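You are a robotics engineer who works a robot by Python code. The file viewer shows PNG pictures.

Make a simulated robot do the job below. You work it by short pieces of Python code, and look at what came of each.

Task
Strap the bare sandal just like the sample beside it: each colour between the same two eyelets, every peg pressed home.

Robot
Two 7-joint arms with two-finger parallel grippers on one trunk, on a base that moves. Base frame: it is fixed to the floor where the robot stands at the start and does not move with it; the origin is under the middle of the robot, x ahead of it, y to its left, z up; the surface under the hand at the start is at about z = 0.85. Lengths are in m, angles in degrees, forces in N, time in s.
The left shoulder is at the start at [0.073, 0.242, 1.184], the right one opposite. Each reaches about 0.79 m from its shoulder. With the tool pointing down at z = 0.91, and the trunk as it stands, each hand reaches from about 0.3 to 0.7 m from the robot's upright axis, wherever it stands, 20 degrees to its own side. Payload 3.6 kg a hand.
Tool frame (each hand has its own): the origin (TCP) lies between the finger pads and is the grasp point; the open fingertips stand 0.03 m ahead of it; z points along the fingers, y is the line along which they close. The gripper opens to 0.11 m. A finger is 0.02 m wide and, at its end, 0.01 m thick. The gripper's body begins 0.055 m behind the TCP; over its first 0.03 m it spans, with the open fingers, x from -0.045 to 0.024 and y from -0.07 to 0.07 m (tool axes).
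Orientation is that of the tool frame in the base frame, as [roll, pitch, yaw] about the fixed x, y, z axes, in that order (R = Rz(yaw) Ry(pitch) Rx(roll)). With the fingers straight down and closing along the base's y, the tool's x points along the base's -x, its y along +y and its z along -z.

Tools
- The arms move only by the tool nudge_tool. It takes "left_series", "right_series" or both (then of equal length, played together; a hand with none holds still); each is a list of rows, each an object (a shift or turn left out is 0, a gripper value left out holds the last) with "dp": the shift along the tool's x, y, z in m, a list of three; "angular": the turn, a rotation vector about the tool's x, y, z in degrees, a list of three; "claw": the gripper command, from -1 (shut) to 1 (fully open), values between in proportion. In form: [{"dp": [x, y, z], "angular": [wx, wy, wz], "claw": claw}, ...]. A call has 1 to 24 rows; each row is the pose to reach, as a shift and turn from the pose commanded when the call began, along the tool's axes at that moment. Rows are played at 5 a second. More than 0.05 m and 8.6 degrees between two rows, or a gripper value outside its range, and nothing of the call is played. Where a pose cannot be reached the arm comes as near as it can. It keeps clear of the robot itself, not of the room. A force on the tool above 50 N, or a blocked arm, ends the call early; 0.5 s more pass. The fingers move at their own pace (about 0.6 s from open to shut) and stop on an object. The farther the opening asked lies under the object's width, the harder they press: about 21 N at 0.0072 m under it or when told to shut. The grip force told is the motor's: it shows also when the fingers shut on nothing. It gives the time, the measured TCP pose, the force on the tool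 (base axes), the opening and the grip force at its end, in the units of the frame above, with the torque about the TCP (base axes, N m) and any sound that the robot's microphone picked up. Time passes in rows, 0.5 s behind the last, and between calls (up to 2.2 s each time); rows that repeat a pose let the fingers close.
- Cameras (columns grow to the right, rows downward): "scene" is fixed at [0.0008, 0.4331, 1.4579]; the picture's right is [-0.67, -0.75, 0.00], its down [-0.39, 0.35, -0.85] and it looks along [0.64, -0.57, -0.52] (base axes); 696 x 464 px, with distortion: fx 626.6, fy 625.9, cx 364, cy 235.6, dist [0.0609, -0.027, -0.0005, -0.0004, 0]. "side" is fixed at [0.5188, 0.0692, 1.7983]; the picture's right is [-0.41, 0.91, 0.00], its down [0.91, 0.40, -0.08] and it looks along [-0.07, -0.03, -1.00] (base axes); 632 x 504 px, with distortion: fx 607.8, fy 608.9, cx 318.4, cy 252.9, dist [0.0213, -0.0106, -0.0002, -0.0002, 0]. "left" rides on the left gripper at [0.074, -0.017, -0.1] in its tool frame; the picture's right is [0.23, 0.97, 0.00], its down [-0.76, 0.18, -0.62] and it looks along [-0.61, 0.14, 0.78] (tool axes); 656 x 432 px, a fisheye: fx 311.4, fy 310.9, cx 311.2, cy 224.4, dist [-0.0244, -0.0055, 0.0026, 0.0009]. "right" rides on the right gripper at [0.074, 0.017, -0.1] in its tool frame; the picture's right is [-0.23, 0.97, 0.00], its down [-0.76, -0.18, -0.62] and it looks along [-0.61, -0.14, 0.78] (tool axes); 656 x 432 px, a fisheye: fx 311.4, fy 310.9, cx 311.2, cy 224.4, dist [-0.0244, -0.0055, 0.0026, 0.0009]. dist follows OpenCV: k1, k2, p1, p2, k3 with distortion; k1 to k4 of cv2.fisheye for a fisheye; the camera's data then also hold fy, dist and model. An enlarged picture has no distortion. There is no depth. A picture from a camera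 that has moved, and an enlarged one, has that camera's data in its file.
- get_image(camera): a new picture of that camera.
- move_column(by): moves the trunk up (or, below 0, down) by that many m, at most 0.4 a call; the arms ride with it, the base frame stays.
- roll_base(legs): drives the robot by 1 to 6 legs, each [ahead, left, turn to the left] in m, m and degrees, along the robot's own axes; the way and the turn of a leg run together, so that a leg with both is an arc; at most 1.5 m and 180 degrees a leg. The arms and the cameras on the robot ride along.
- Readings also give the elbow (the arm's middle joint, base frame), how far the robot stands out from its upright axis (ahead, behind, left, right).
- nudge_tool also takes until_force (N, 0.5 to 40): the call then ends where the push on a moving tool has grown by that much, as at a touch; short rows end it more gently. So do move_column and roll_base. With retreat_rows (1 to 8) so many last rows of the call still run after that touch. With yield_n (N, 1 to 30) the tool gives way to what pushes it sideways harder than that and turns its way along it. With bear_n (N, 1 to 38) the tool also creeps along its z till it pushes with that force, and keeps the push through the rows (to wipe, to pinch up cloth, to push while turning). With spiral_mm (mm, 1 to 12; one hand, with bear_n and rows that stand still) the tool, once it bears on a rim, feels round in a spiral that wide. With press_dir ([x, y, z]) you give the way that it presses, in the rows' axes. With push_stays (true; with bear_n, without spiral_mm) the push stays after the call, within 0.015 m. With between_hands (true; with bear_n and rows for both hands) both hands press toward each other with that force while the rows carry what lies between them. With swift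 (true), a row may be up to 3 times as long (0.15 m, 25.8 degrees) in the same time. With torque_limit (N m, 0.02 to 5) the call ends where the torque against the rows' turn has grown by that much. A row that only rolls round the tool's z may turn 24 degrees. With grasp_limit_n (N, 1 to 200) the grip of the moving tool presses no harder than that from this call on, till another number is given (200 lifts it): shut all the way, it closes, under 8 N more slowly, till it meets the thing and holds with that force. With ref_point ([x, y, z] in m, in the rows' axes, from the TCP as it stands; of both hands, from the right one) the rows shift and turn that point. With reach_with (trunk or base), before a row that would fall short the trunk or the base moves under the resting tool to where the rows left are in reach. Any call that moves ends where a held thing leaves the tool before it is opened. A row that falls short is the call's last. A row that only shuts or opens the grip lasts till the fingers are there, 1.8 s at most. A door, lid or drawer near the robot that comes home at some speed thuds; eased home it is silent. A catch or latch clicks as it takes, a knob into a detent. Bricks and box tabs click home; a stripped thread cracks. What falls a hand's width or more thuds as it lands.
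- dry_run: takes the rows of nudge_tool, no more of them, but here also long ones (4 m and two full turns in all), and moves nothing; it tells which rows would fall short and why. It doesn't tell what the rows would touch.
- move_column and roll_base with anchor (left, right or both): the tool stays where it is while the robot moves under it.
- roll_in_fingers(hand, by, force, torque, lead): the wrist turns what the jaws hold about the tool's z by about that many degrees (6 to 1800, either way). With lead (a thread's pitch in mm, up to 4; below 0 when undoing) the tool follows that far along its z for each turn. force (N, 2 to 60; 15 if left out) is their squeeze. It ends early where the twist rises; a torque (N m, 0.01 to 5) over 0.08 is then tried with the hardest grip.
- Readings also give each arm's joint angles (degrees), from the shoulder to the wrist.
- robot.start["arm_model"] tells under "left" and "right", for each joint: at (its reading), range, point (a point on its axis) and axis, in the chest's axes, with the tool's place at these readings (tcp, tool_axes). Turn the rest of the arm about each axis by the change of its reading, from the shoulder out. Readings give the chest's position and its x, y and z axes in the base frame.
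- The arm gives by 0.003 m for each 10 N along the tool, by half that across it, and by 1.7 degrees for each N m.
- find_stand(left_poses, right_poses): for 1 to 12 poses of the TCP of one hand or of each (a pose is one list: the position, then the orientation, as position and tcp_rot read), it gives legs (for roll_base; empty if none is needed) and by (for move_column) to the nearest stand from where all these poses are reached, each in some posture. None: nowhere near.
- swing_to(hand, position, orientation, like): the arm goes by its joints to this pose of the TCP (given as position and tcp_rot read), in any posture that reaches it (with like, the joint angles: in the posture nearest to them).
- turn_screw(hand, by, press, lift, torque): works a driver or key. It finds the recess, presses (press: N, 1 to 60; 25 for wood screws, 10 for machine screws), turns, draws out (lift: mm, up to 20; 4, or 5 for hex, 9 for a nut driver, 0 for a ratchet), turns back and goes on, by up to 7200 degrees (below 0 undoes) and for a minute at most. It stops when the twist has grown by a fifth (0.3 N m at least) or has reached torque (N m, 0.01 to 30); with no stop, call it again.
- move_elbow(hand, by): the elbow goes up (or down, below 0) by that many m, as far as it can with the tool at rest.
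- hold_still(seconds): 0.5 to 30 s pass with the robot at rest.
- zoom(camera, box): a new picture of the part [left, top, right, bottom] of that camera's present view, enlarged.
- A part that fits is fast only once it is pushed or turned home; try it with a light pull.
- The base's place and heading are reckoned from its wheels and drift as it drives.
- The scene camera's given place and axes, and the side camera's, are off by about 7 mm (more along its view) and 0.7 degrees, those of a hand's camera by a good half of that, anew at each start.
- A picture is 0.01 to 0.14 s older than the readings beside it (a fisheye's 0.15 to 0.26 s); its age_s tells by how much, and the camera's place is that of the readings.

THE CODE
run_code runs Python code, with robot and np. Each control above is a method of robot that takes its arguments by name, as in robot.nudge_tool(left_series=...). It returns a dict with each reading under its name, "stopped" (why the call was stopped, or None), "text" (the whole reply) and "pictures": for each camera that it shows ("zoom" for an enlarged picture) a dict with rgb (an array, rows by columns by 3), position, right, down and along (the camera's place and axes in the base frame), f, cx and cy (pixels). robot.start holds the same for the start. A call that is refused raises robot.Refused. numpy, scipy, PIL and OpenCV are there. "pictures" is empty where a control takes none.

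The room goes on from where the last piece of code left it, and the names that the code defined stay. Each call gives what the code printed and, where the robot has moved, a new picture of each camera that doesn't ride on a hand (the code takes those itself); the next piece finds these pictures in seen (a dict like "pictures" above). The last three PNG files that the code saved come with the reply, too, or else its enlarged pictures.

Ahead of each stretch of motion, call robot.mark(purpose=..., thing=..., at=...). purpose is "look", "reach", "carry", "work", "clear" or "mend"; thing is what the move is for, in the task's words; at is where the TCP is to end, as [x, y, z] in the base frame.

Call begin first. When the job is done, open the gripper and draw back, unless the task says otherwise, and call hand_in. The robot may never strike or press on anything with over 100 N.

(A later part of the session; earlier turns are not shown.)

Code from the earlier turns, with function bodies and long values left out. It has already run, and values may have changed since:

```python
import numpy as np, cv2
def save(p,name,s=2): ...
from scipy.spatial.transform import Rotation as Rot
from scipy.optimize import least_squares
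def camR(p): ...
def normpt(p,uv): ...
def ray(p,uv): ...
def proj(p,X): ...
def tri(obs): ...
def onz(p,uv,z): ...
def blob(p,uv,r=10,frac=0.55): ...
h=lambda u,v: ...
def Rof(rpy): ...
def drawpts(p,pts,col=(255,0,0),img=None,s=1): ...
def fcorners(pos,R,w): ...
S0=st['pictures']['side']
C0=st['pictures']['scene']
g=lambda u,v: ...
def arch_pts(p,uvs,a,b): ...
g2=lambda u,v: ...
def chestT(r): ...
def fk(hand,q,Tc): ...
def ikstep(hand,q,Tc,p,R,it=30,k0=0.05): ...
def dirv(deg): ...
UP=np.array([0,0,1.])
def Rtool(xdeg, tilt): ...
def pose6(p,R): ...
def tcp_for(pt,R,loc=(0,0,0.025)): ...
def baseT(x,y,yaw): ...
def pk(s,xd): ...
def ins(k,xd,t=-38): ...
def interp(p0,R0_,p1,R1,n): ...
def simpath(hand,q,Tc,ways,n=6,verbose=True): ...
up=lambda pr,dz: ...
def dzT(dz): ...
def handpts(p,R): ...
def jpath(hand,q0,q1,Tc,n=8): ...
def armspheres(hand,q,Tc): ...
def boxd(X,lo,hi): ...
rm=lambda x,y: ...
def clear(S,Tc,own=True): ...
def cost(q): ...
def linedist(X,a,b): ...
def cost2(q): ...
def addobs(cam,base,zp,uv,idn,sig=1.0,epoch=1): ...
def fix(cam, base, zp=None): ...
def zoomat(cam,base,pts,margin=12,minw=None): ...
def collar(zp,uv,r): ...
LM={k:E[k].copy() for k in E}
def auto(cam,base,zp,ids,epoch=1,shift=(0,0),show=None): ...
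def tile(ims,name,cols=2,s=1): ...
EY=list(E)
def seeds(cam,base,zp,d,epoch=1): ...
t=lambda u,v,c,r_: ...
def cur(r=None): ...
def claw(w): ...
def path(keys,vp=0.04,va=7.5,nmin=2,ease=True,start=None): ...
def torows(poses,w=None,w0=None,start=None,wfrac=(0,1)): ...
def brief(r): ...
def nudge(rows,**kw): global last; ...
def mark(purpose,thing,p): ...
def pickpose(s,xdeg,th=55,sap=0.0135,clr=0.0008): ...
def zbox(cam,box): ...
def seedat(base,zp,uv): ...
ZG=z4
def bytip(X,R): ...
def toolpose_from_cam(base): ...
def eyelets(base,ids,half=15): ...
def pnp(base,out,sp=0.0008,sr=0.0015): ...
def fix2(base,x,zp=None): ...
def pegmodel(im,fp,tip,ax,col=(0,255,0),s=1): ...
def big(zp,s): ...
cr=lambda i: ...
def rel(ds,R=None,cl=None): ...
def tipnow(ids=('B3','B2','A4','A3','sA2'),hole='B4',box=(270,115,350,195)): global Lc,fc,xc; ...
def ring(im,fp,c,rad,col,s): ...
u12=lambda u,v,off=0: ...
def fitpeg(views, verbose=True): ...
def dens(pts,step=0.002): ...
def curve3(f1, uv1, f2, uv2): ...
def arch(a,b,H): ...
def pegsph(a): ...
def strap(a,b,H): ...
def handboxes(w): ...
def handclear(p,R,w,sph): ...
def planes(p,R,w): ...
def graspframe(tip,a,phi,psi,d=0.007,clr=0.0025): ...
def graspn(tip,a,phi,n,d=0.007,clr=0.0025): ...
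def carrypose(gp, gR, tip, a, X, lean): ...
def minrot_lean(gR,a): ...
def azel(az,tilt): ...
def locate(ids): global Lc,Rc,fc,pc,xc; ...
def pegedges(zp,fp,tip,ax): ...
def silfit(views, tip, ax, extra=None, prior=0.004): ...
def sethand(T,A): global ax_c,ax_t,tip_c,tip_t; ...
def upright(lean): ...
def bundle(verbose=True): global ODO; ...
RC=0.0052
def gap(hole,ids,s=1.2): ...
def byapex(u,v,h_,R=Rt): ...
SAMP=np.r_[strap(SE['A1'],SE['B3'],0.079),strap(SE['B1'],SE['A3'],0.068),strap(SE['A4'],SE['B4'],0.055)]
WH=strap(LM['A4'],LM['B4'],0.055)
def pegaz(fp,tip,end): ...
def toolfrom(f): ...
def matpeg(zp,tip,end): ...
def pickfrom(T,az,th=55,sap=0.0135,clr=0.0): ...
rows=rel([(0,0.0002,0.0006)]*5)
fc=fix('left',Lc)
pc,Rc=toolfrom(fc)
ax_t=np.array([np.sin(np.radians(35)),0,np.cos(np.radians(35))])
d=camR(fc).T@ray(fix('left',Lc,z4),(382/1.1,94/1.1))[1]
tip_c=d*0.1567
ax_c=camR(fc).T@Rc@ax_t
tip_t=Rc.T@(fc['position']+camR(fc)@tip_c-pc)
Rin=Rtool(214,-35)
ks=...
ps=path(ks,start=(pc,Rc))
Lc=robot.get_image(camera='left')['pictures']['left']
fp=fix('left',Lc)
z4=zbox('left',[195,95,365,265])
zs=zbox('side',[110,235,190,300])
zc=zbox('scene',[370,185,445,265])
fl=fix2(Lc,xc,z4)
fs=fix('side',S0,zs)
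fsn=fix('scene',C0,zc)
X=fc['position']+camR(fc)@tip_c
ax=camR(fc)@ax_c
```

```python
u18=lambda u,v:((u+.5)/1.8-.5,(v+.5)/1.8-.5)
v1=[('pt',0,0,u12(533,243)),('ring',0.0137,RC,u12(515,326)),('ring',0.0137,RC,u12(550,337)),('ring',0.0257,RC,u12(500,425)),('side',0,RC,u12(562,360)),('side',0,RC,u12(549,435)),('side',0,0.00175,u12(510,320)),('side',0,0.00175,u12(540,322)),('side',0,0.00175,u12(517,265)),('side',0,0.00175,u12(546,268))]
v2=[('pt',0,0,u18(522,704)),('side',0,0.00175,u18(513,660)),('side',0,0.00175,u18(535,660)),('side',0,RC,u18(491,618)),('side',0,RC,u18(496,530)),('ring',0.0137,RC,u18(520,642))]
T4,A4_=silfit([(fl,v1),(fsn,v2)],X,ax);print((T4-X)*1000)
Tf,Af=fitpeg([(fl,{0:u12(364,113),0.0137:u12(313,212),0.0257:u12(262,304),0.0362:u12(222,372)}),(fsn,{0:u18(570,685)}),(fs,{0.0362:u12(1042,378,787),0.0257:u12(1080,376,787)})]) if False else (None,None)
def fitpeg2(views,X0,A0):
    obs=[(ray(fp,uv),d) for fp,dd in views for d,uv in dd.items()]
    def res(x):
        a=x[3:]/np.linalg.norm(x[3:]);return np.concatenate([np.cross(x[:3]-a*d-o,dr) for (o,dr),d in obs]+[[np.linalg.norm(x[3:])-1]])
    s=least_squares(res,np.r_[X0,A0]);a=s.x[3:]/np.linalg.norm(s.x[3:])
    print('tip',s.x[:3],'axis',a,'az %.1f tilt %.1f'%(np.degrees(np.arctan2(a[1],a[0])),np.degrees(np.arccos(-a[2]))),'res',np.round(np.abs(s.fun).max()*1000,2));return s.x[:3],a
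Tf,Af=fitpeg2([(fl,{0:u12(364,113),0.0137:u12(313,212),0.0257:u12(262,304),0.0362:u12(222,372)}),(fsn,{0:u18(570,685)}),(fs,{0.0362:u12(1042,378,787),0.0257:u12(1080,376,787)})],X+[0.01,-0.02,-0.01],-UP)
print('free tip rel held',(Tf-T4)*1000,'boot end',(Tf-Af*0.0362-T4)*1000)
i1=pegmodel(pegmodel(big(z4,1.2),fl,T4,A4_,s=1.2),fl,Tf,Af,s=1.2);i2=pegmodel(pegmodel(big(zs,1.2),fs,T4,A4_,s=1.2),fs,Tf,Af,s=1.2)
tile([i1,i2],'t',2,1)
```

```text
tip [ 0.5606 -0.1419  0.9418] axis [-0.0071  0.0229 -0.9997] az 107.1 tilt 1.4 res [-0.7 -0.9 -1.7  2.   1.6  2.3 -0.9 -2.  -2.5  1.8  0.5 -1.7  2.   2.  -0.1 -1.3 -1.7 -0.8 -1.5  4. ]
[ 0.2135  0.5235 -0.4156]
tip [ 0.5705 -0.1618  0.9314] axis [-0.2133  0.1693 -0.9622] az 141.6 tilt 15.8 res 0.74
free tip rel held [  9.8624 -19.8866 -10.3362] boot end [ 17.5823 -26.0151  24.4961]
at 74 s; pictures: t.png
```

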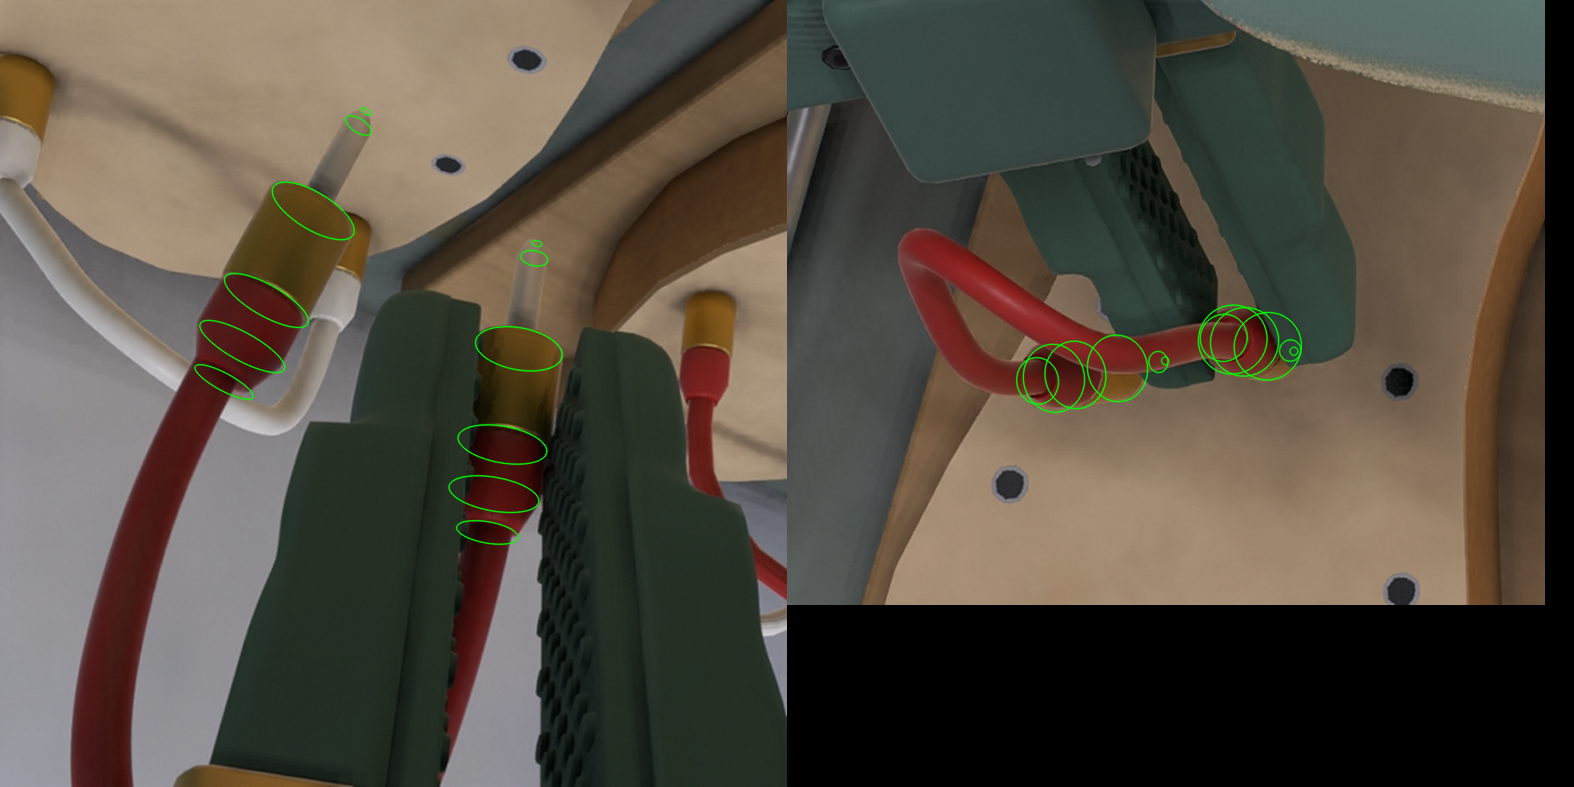

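```python
A4m=(A4_+ax)/np.linalg.norm(A4_+ax);sethand(T4,A4m)
Rin=upright(213);H=LM['B1']
ks=[bytip(H+np.array(d)/1000,Rin) for d in[(25,-15,16),(23,-14,9),(13,-8,4.8),(0,0,3.5)]]
ps=path(ks[:1],start=(pc,Rc),vp=0.022,ease=False)+path(ks[1:],start=ks[0],vp=0.005)
print(len(ps),min(handclear(pp,RR,0.01,np.r_[SAMP,WH])[1] for pp,RR in ps))
rows=torows(ps,start=(pc,Rc));txt=robot.dry_run(left_series=rows)['text'];print(txt)
if 'every row' in txt:
    nudge(rows)
    locate(('A1','A2','A3','B1','B2','B3','sA2'))
    z4=zbox('left',[175,95,365,285]);zs=zbox('side',[115,245,195,310]);zc=zbox('scene',[365,215,440,295])
    fl=fix2(Lc,xc,z4);fs=fix('side',S0,zs);fsn=fix('scene',C0,zc)
    X=fc['position']+camR(fc)@tip_c;ax=camR(fc)@ax_c;print(X-LM['B1'],ax)
    tile([pegmodel(big(z4,1.2),fl,X,ax,s=1.2),pegmodel(big(zs,1.2),fs,X,ax,s=1.2)],'t',2,1);save(pegmodel(big(zc,1.8),fsn,X,ax,s=1.8),'t2',1)
```

```text
12 60.4
every row is in reach
{'t': 77.2, 'stopped': None, 'left_position': [0.5461, -0.1505, 0.9372], 'left_tcp_rot': [-179.1, 34.8, -146.3], 'left_ft_force': [0.3, -0.2, -0.5], 'left_wrist_torque': [0.0, -0.02, 0.01], 'left_width': 0.0094, 'left_gripper_force': 21.5, 'left_joint angles': [132.1, -17.3, -132.9, 111.6, 105.5, -72.1, 172.5], 'left_elbow': [0.4498, -0.0351, 1.3301]}
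["left joints allow a turn about the tool's z of: [360.0, 0.0]"]
pnp [-2.54  3.49  0.65] [-0.7   0.64 -1.21] res 4.14
tool by camera [ 0.5453 -0.1487  0.9378] reading [0.5461, -0.1505, 0.9372]
[ 0.0009 -0.0007  0.0037] [-0.0099 -0.0155 -0.9998]
at 77 s; pictures: scene, side, t.png, t2.png
```

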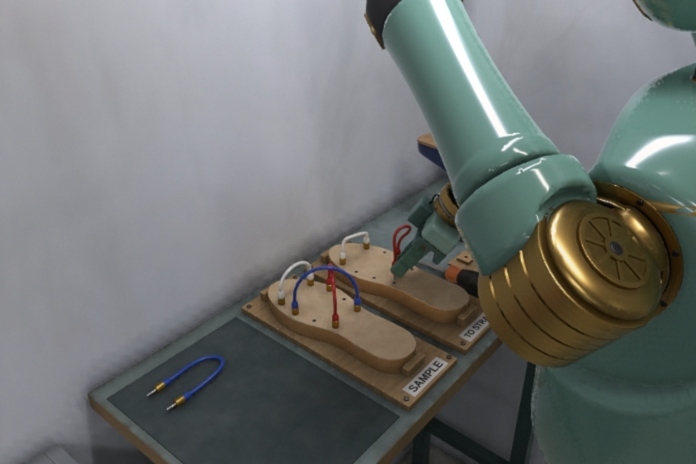

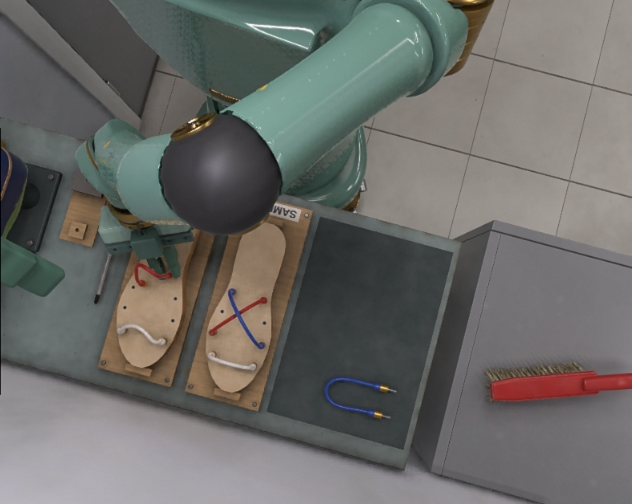

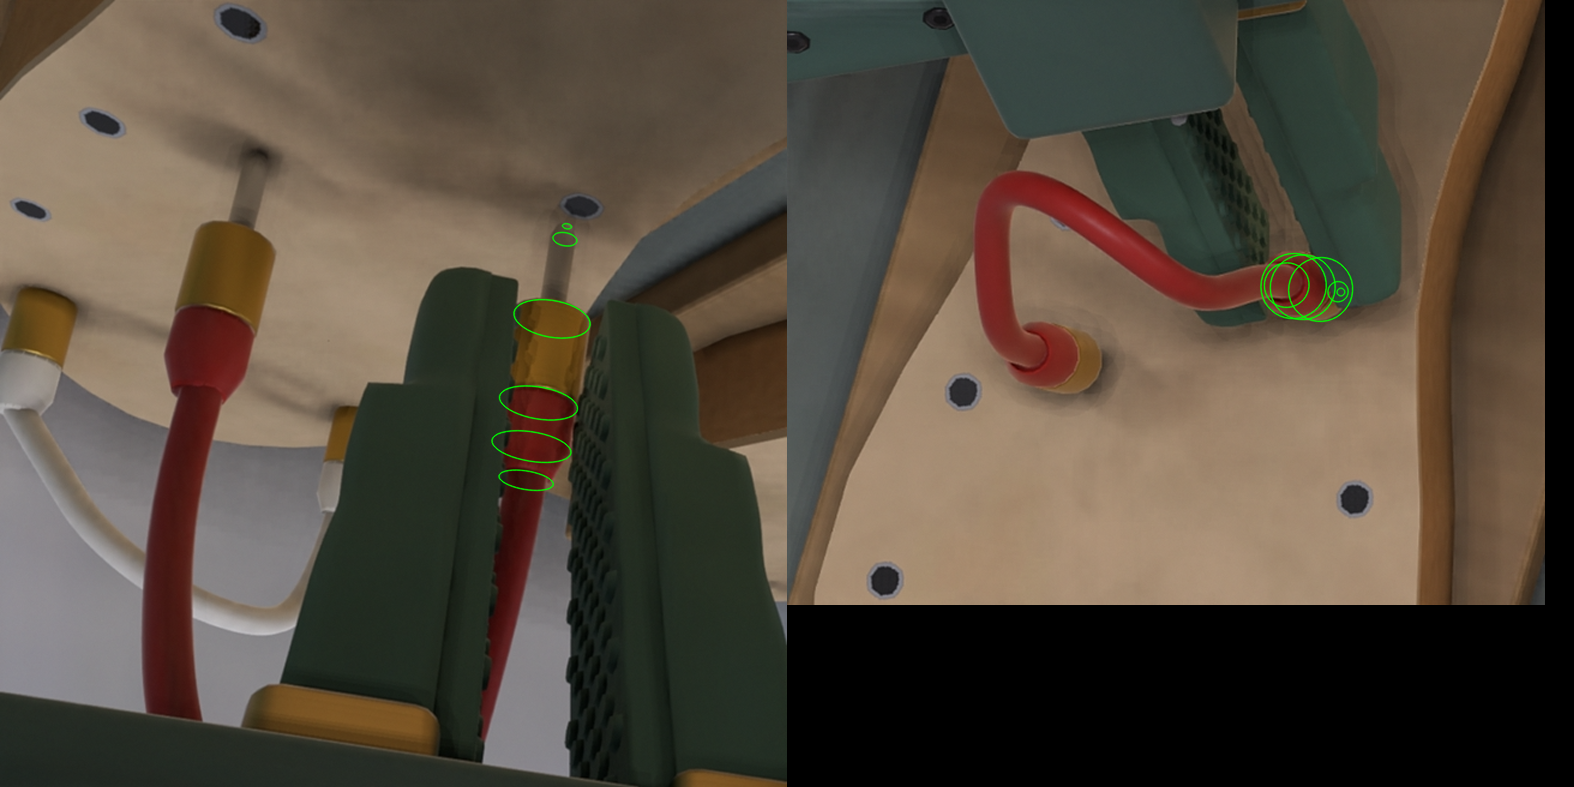

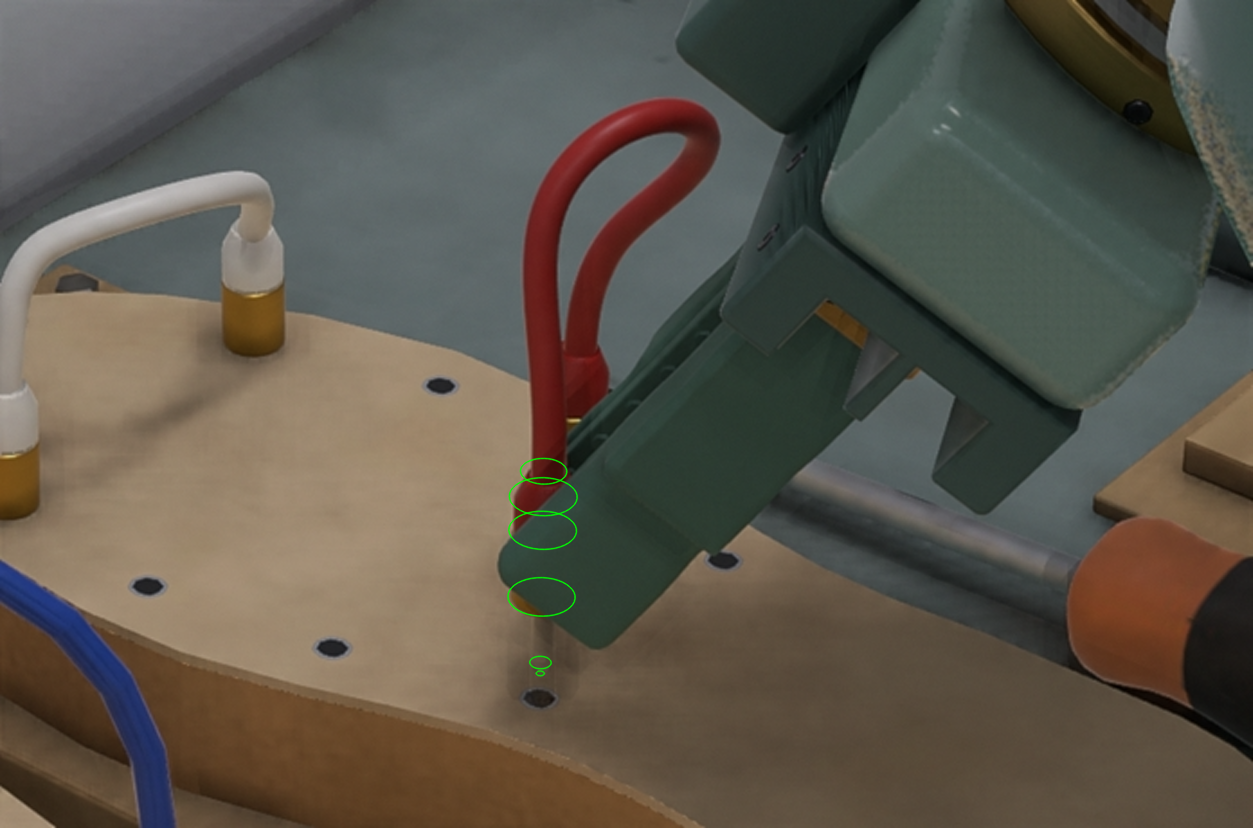

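```python
locate(('A1','A2','A3','B1','sA2'))
z6=zbox('left',[275,125,345,195]);fl=fix2(Lc,xc,z6)
X=fc['position']+camR(fc)@tip_c;ax=camR(fc)@ax_c;print((X-LM['B1'])*1000,ax)
zc=zbox('scene',[375,250,415,290]);fsn=fix('scene',C0,zc)
i1=pegmodel(big(z6,1.2),fl,X,ax,s=1.2);ring(i1,fl,H,0.003,(255,0,0),1.2)
i2=pegmodel(big(zc,1.2),fsn,X,ax,s=1.2);ring(i2,fsn,H,0.003,(255,0,0),1.2)
tile([i1,i2],'t',2,1);save(pegmodel(big(zs,1.8),fs,X,ax,s=1.8),'t2',1)
```

```text
pnp [-1.27 -0.   -1.97] [-0.02  0.07  0.04] res 0.02
tool by camera [ 0.5455 -0.1499  0.9369] reading [0.5461, -0.1505, 0.9372]
[ 1.2161 -0.9121  3.094 ] [ 0.0002 -0.0038 -0.9999]
at 77 s; pictures: t.png, t2.png
```

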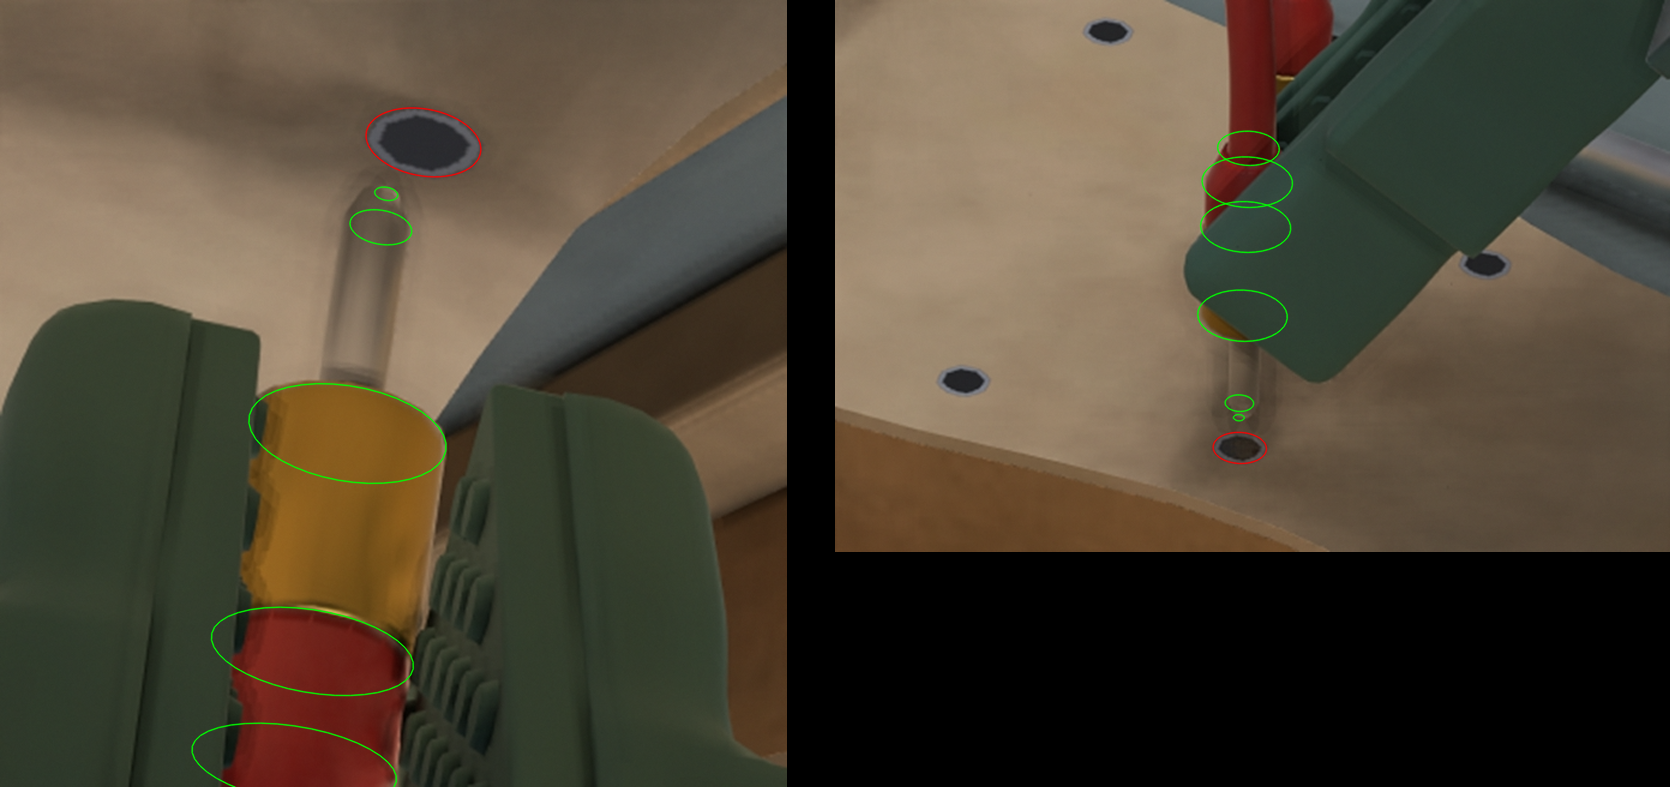

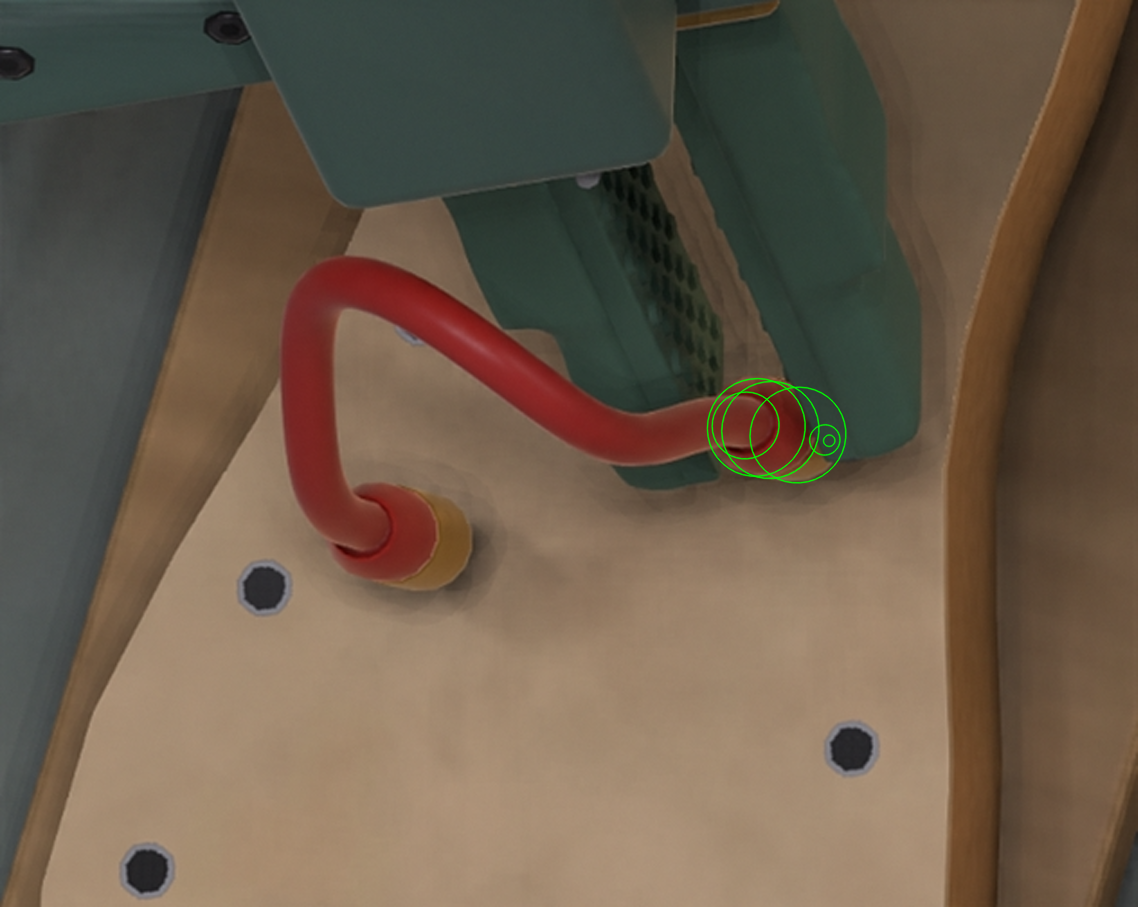

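```python
tip_c=camR(fc).T@(X+[-0.0001,-0.0005,0]-fc['position'])
def insert(hole,ids,dxy,hgt,thing):
    H=LM[hole]
    mark('work',thing,pc+[dxy[0],dxy[1],-hgt-0.014])
    zs_=[-0.0005]+list(np.arange(-0.002,-hgt-0.0091,-0.0015))
    nudge(rel([(dxy[0],dxy[1],z) for z in zs_],Rc),until_force=4)
    locate(ids);X=fc['position']+camR(fc)@tip_c;print('tip-hole',np.round((X-H)*1000,1));return X-H
e=insert('B1',('A1','A2','A3','sA2'),(-0.0011,0.0014),0.0031,'red strap, first peg into the rear left eyelet')
z4=zbox('left',[175,95,365,285]);ims=[big(z4,1.2)]
if e[2]<-0.003:
    rows=rel([(0,0,z) for z in np.linspace(-0.0015,-(0.0137+e[2])-0.0085,12)],Rc)
    print(robot.dry_run(left_series=rows)['text'])
tile(ims,'t',1,1)
```

```text
{'t': 79.5, 'stopped': "stopped in row 8 (left hand): the force on the tool changed by as much as was asked; the commanded pose now lies on the row's line, as far along as the tool got", 'left_position': [0.5465, -0.1485, 0.93], 'left_tcp_rot': [-179.1, 34.7, -146.3], 'left_ft_force': [-0.3, -0.7, -1.3], 'left_wrist_torque': [-0.04, 0.04, 0.02], 'left_width': 0.0094, 'left_gripper_force': 20.8, 'left_joint angles': [133.9, -20.4, -135.8, 111.6, 104.9, -66.6, 172.1], 'left_elbow': [0.4398, -0.0498, 1.33]}
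["left joints allow a turn about the tool's z of: [350.0, 0.0]", "stopped in row 8 (left hand): the force on the tool changed by as much as was asked; the commanded pose now lies on the row's line, as far along as the tool got"]
pnp [-1.43 -0.44 -1.95] [-0.06  0.02 -0.1 ] res 0.02
tool by camera [ 0.5444 -0.1485  0.9289] reading [0.5465, -0.1485, 0.93]
tip-hole [-0.1 -0.  -4.9]
every row is in reach
at 80 s; pictures: scene, side, t.png
```

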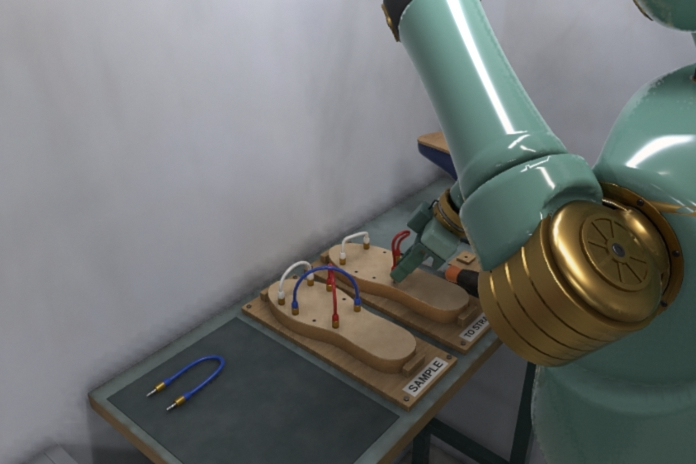

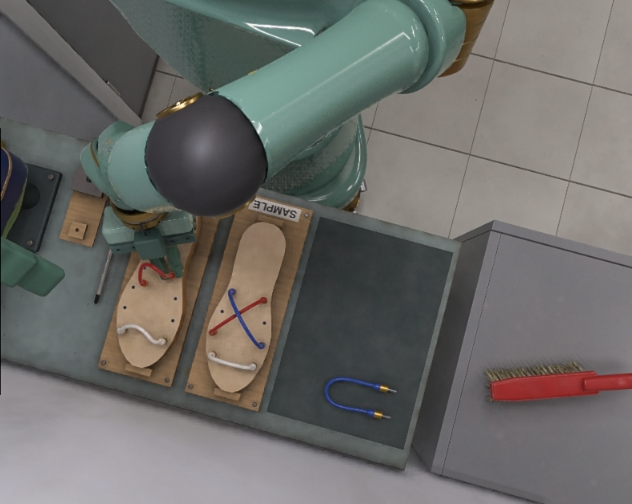

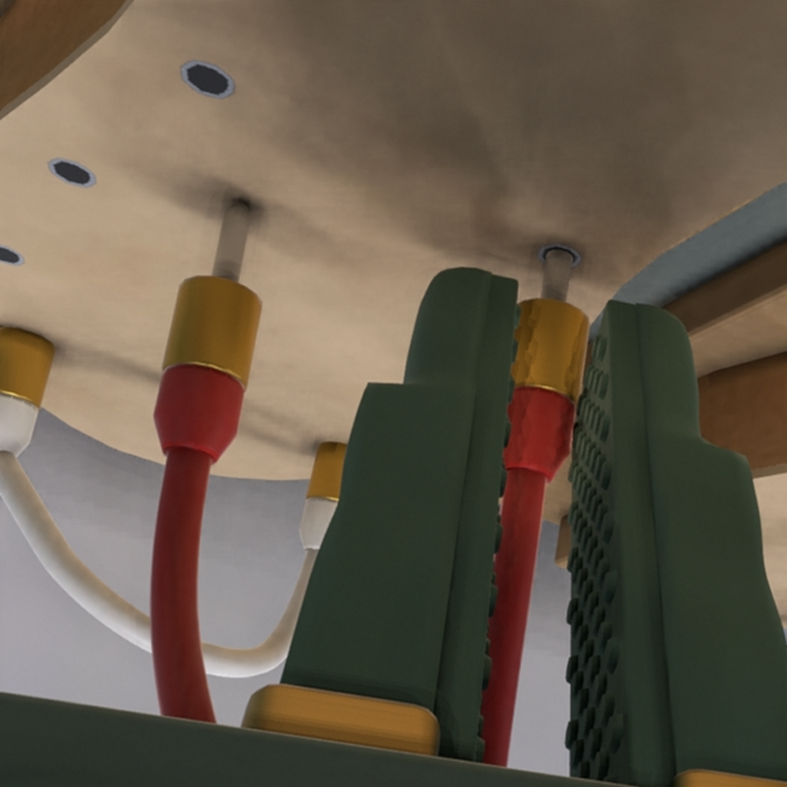

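```python
X=fc['position']+camR(fc)@tip_c;tip_t=Rc.T@(X-pc)
zs_=np.linspace(-0.0015,-(0.0137+e[2])-0.009,13)
ps=[bytip(X+[0,0,z],Rot.from_euler('z',-3*min(1,(i+1)/3),degrees=True).as_matrix()@Rc) for i,z in enumerate(zs_)]
nudge(torows(ps,start=(pc,Rc)),until_force=24)
i1=gap('B1',('A1','A2','sA2'));z4=zbox('left',[175,95,365,285]);tile([i1,big(z4,1.2)],'t',2,1)
```

```text
{'t': 82.4, 'stopped': None, 'left_position': [0.5439, -0.1469, 0.9182], 'left_tcp_rot': [-179.2, 35.7, -149.7], 'left_ft_force': [-0.1, 0.8, 18.9], 'left_wrist_torque': [0.21, -0.23, -0.01], 'left_width': 0.0095, 'left_gripper_force': 20.8, 'left_joint angles': [135.2, -23.7, -138.5, 112.6, 100.6, -61.9, 172.7], 'left_elbow': [0.4346, -0.0665, 1.3272]}
["left joints allow a turn about the tool's z of: [350.0, 0.0]", 'heard: snap']
pnp [-0.65  0.53 -0.79] [-0.08  0.05 -0.08] res 0.02
tool by camera [ 0.5434 -0.1478  0.9183] reading [0.5439, -0.1469, 0.9182]
tip - hole mm [  0.2  -0.  -15.2]
at 82 s; pictures: scene, side, t.png
```

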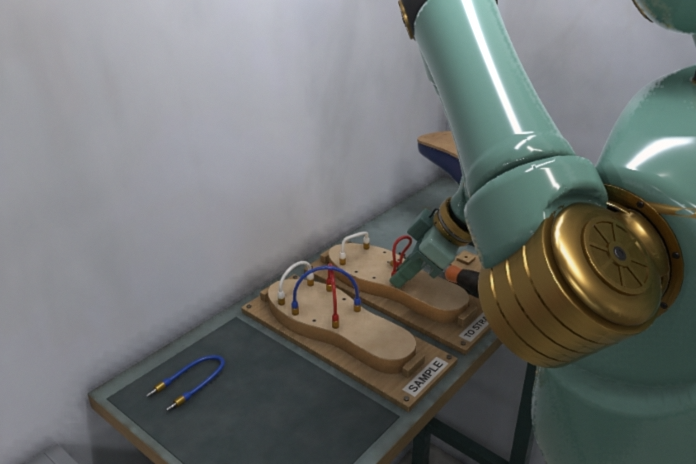

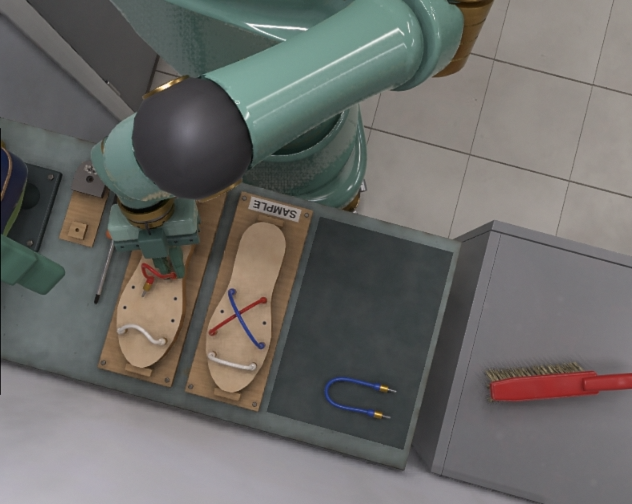

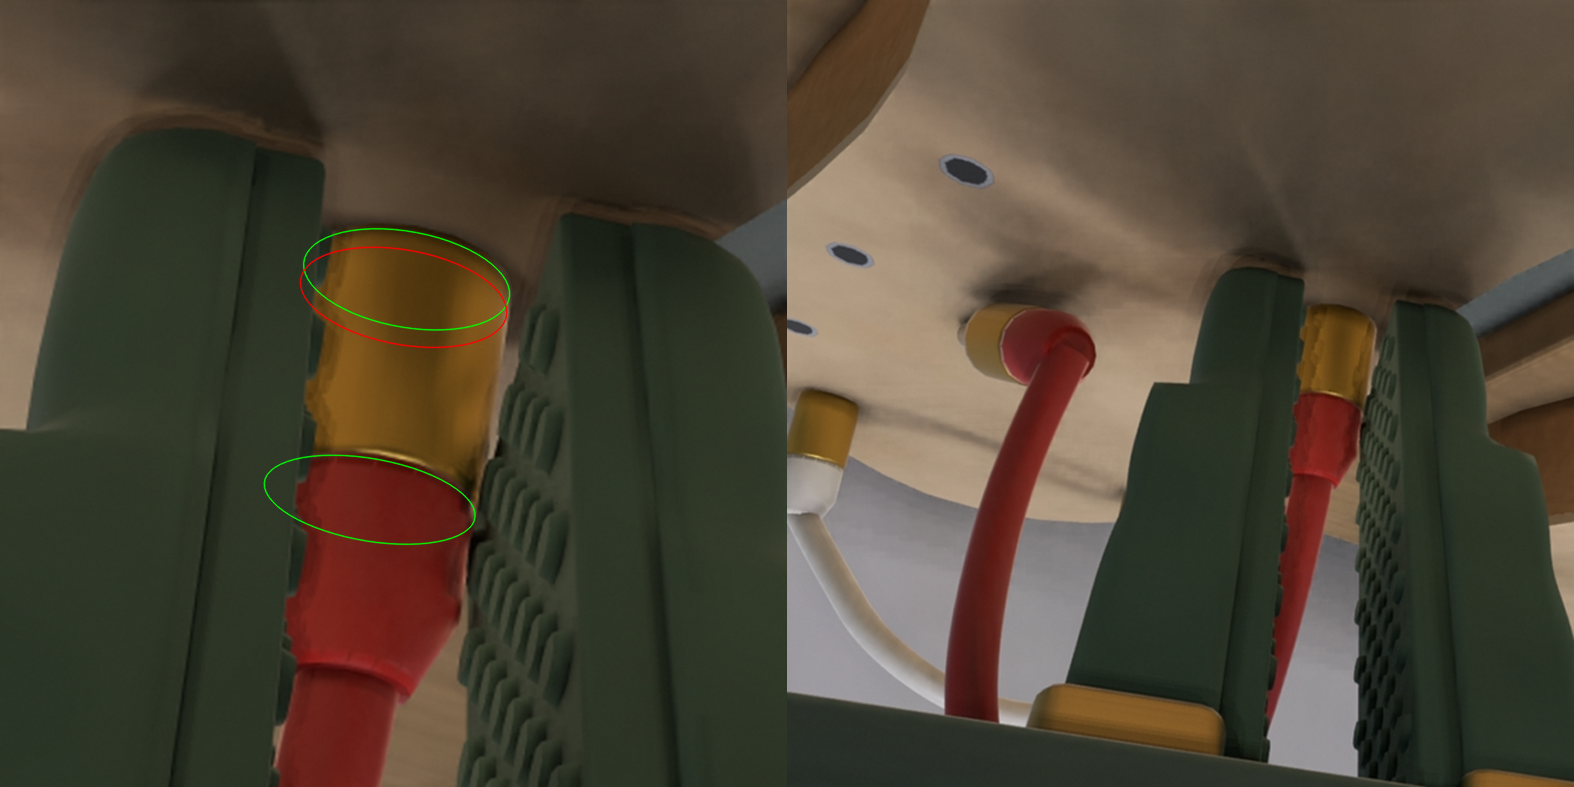

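```python
zb=-Rc[:,2];u=np.array([0,0,0.006])
Rb=Rtool(192,-35);pb=pc+UP*0.04+dirv(200)*0.035
ps=[(pc+u*0,Rc)]
ps=[(pc+u,Rc)]*3+path([(pc+u+zb*0.012+UP*0.004,Rc),(pb,Rb)],start=(pc+u,Rc),vp=0.016)
rows=torows(ps,start=(pc,Rc))
for i,r_ in enumerate(rows): r_['claw']=-1 if i==0 else claw(0.016 if i<6 else 0.024)
txt=robot.dry_run(left_series=rows)['text'];print(txt)
if 'every row' in txt:
    mark('clear','red strap, first peg',pb)
    nudge(rows)
    Lc=robot.get_image(camera='left')['pictures']['left'];save(Lc,'L',1.6)
    fp=fix('left',Lc);print({k:np.round(proj(fp,LM[k])[0]) for k in EY+['sA2','sB2']})
    z4=zoomat('left',Lc,[LM['B1'],LM['A2'],LM['A3'],LM['B1']+[0,0,0.06],LM['A1']+[0,0,0.06]],15);zs=zbox('side',[115,245,200,325]);zc=zbox('scene',[355,215,440,295])
    tile([big(z4,1.2),big(zs,1.2)],'t',2,1);save(zc,'t2',1.8)
```

```text
every row is in reach
{'t': 84.7, 'stopped': None, 'left_position': [0.5126, -0.1599, 0.9523], 'left_tcp_rot': [-179.9, 34.4, -167.8], 'left_ft_force': [-0.6, 0.3, 0.3], 'left_wrist_torque': [0.01, 0.01, 0.0], 'left_width': 0.0245, 'left_gripper_force': 0.1, 'left_joint angles': [131.4, -10.6, -126.9, 124.4, 91.4, -75.7, 168.1], 'left_elbow': [0.4601, -0.003, 1.3324]}
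["left joints allow a turn about the tool's z of: [340.0, 0.0]"]
{'A1': array([243., 129.]), 'A2': array([230., 151.]), 'A3': array([225., 170.]), 'A4': array([235., 187.]), 'B1': array([317., 146.]), 'B2': array([319., 170.]), 'B3': array([315., 188.]), 'B4': array([302., 200.]), 'sA2': array([406., 192.]), 'sB2': array([467., 210.])}
at 85 s; pictures: scene, side, L.png, t.png, t2.png
```

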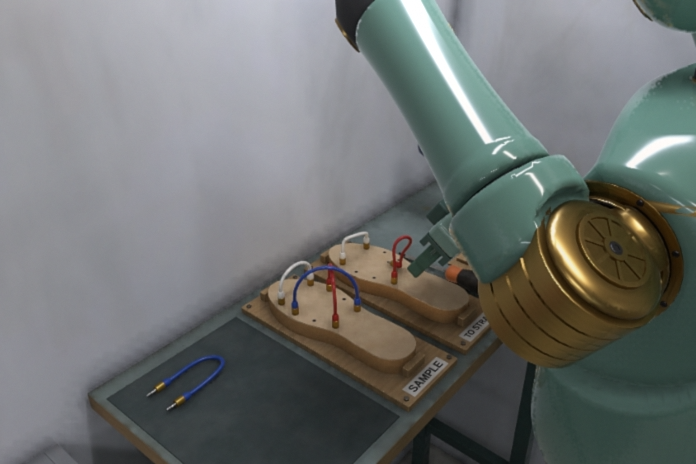

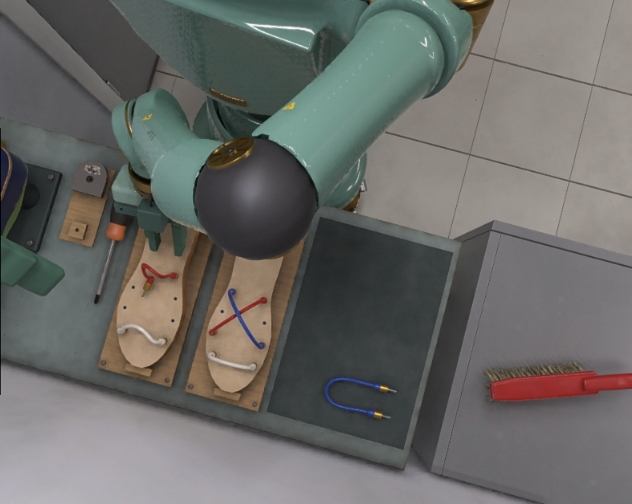

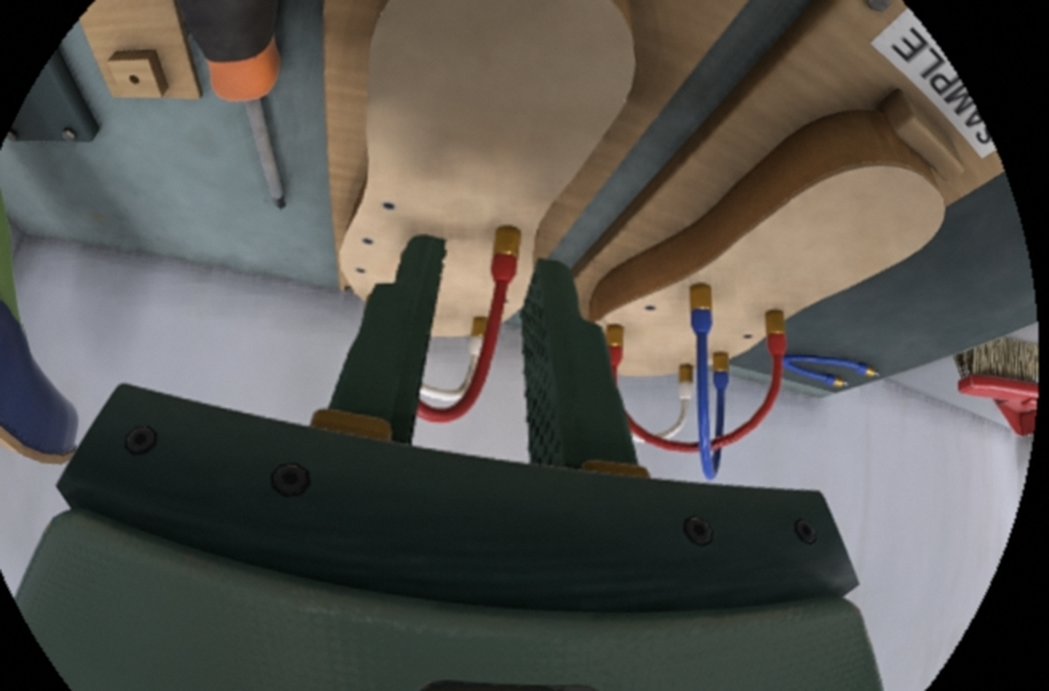

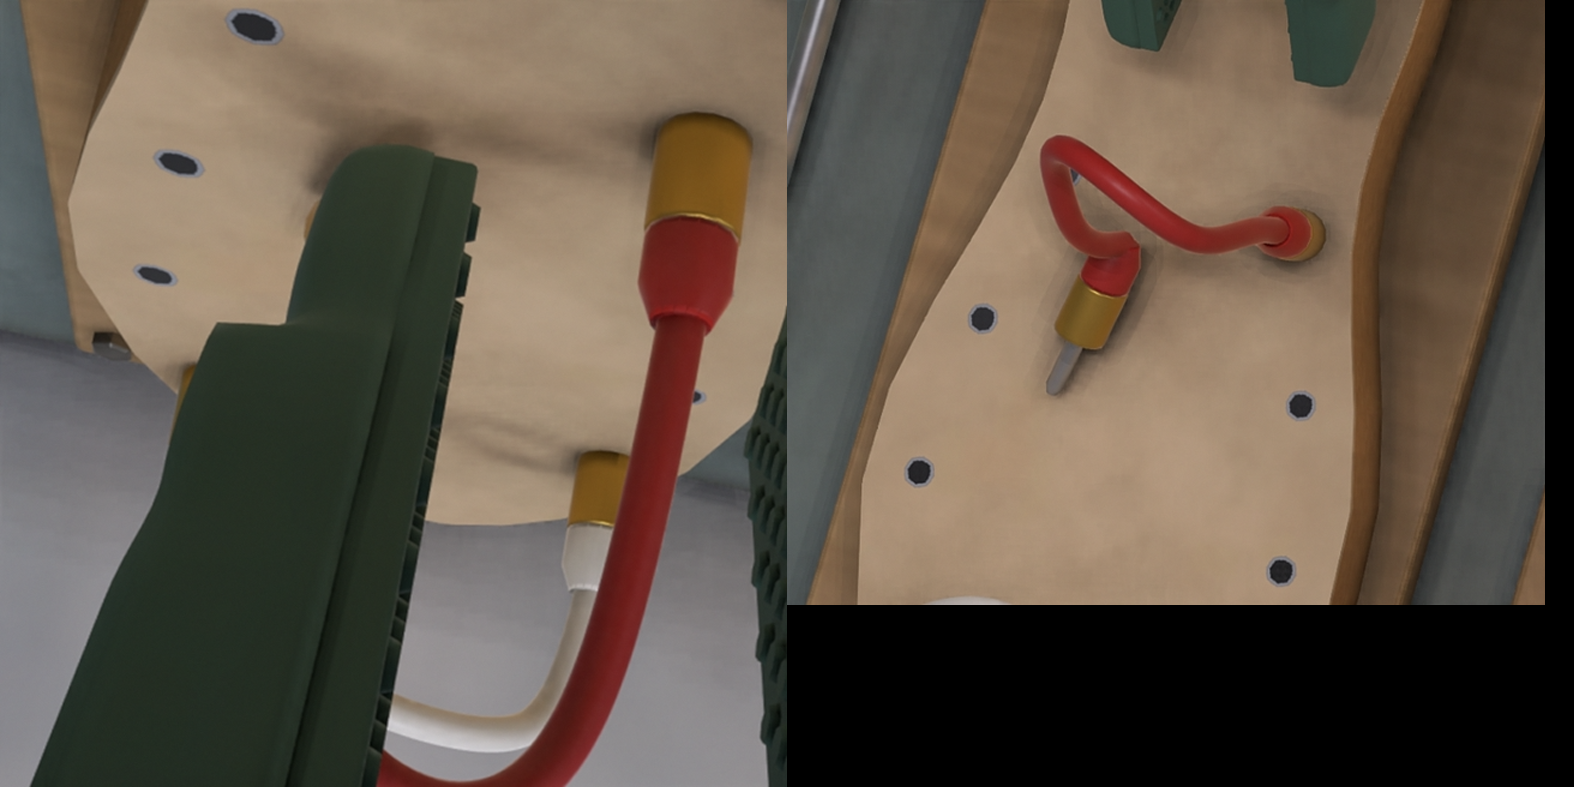

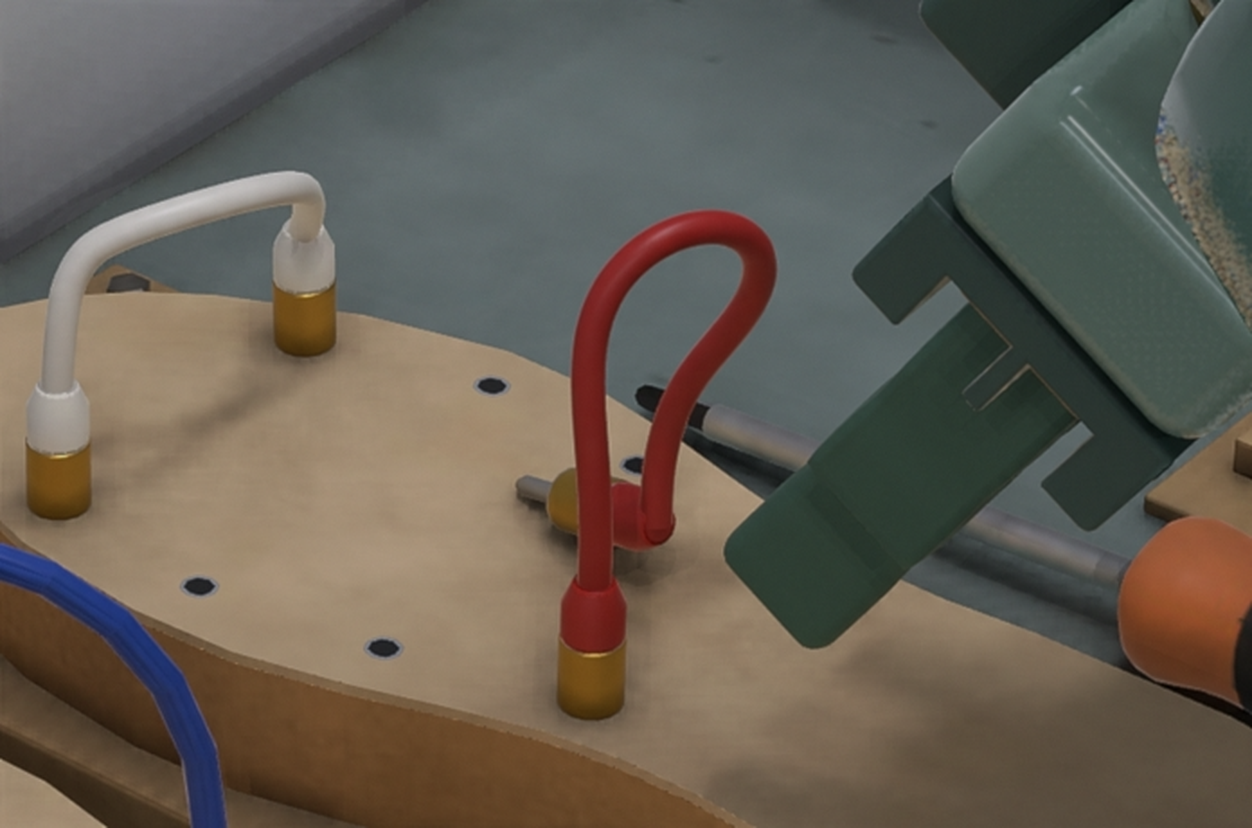

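```python
fs=fix('side',S0,zs);fsn=fix('scene',C0,zc)
Tf,Af=fitpeg2([(fs,{0:u12(1051,392,787),0.0137:u12(1077,344,787),0.0257:u12(1103,292,787),0.0362:u12(1126,247,787)}),(fsn,{0:u18(519,486),0.0362:u18(655,525)})],np.array([0.61,-0.17,0.889]),dirv(0))
v1=[('pt',0,0,u12(1052,391,787)),('side',0,RC,u12(1057,325,787)),('side',0,RC,u12(1103,345,787)),('side',0,RC,u12(1083,270,787)),('side',0,RC,u12(1130,287,787)),('ring',0.0137,RC,u12(1080,347,787)),('ring',0.0257,RC,u12(1103,294,787))]
v2=[('pt',0,0,u18(519,486)),('side',0,0.00175,u18(540,478)),('side',0,0.00175,u18(536,500)),('ring',0.0137,RC,u18(548,505)),('side',0,RC,u18(570,468)),('side',0,RC,u18(630,548)),('side',0,RC,u18(630,484))]
Tf,Af=silfit([(fs,v1),(fsn,v2)],Tf,Af)
cr2=curve3(fs,[u12(*x,787) for x in[(1277,231),(1240,232),(1200,240),(1160,222),(1110,183),(1060,150),(1058,185),(1075,230),(1100,245),(1126,246)]],fsn,[u18(*x) for x in[(595,580),(592,450),(590,340),(615,275),(665,238),(720,226),(757,262),(735,320),(690,380),(662,450),(657,525)]])
print(np.round((cr2[::7]-LM['B1'])*1000,1))
tile([pegmodel(big(zs,1.2),fs,Tf,Af,s=1.2),pegmodel(big(zc,1.2),fsn,Tf,Af,s=1.2)],'t',2,1)
```

```text
tip [ 0.61   -0.1697  0.8874] axis [ 0.9321 -0.1272 -0.3392] az -7.8 tilt 70.2 res 0.9
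tip [ 0.6088 -0.169   0.8887] axis [ 0.9439 -0.0941 -0.3166] az -5.7 tilt 71.5 res [-0.6  0.8 -0.3 -5.2 -3.4 -4.8 -4.9  1.5  0.6  0.4  0.   0.4  2.5 -2.6  2.7 -4.6 -4.7 -4.4]
[[ -0.3   0.8  21.9]
 [  2.7   0.5  54.9]
 [  4.8  -4.8  68.3]
 [  2.9 -12.3  73.5]
 [ -0.4 -23.   73.8]
 [  2.3 -33.5  56.8]
 [ 12.3 -32.8  38.5]
 [ 16.2 -29.3  17.8]]
at 85 s; pictures: t.png
```

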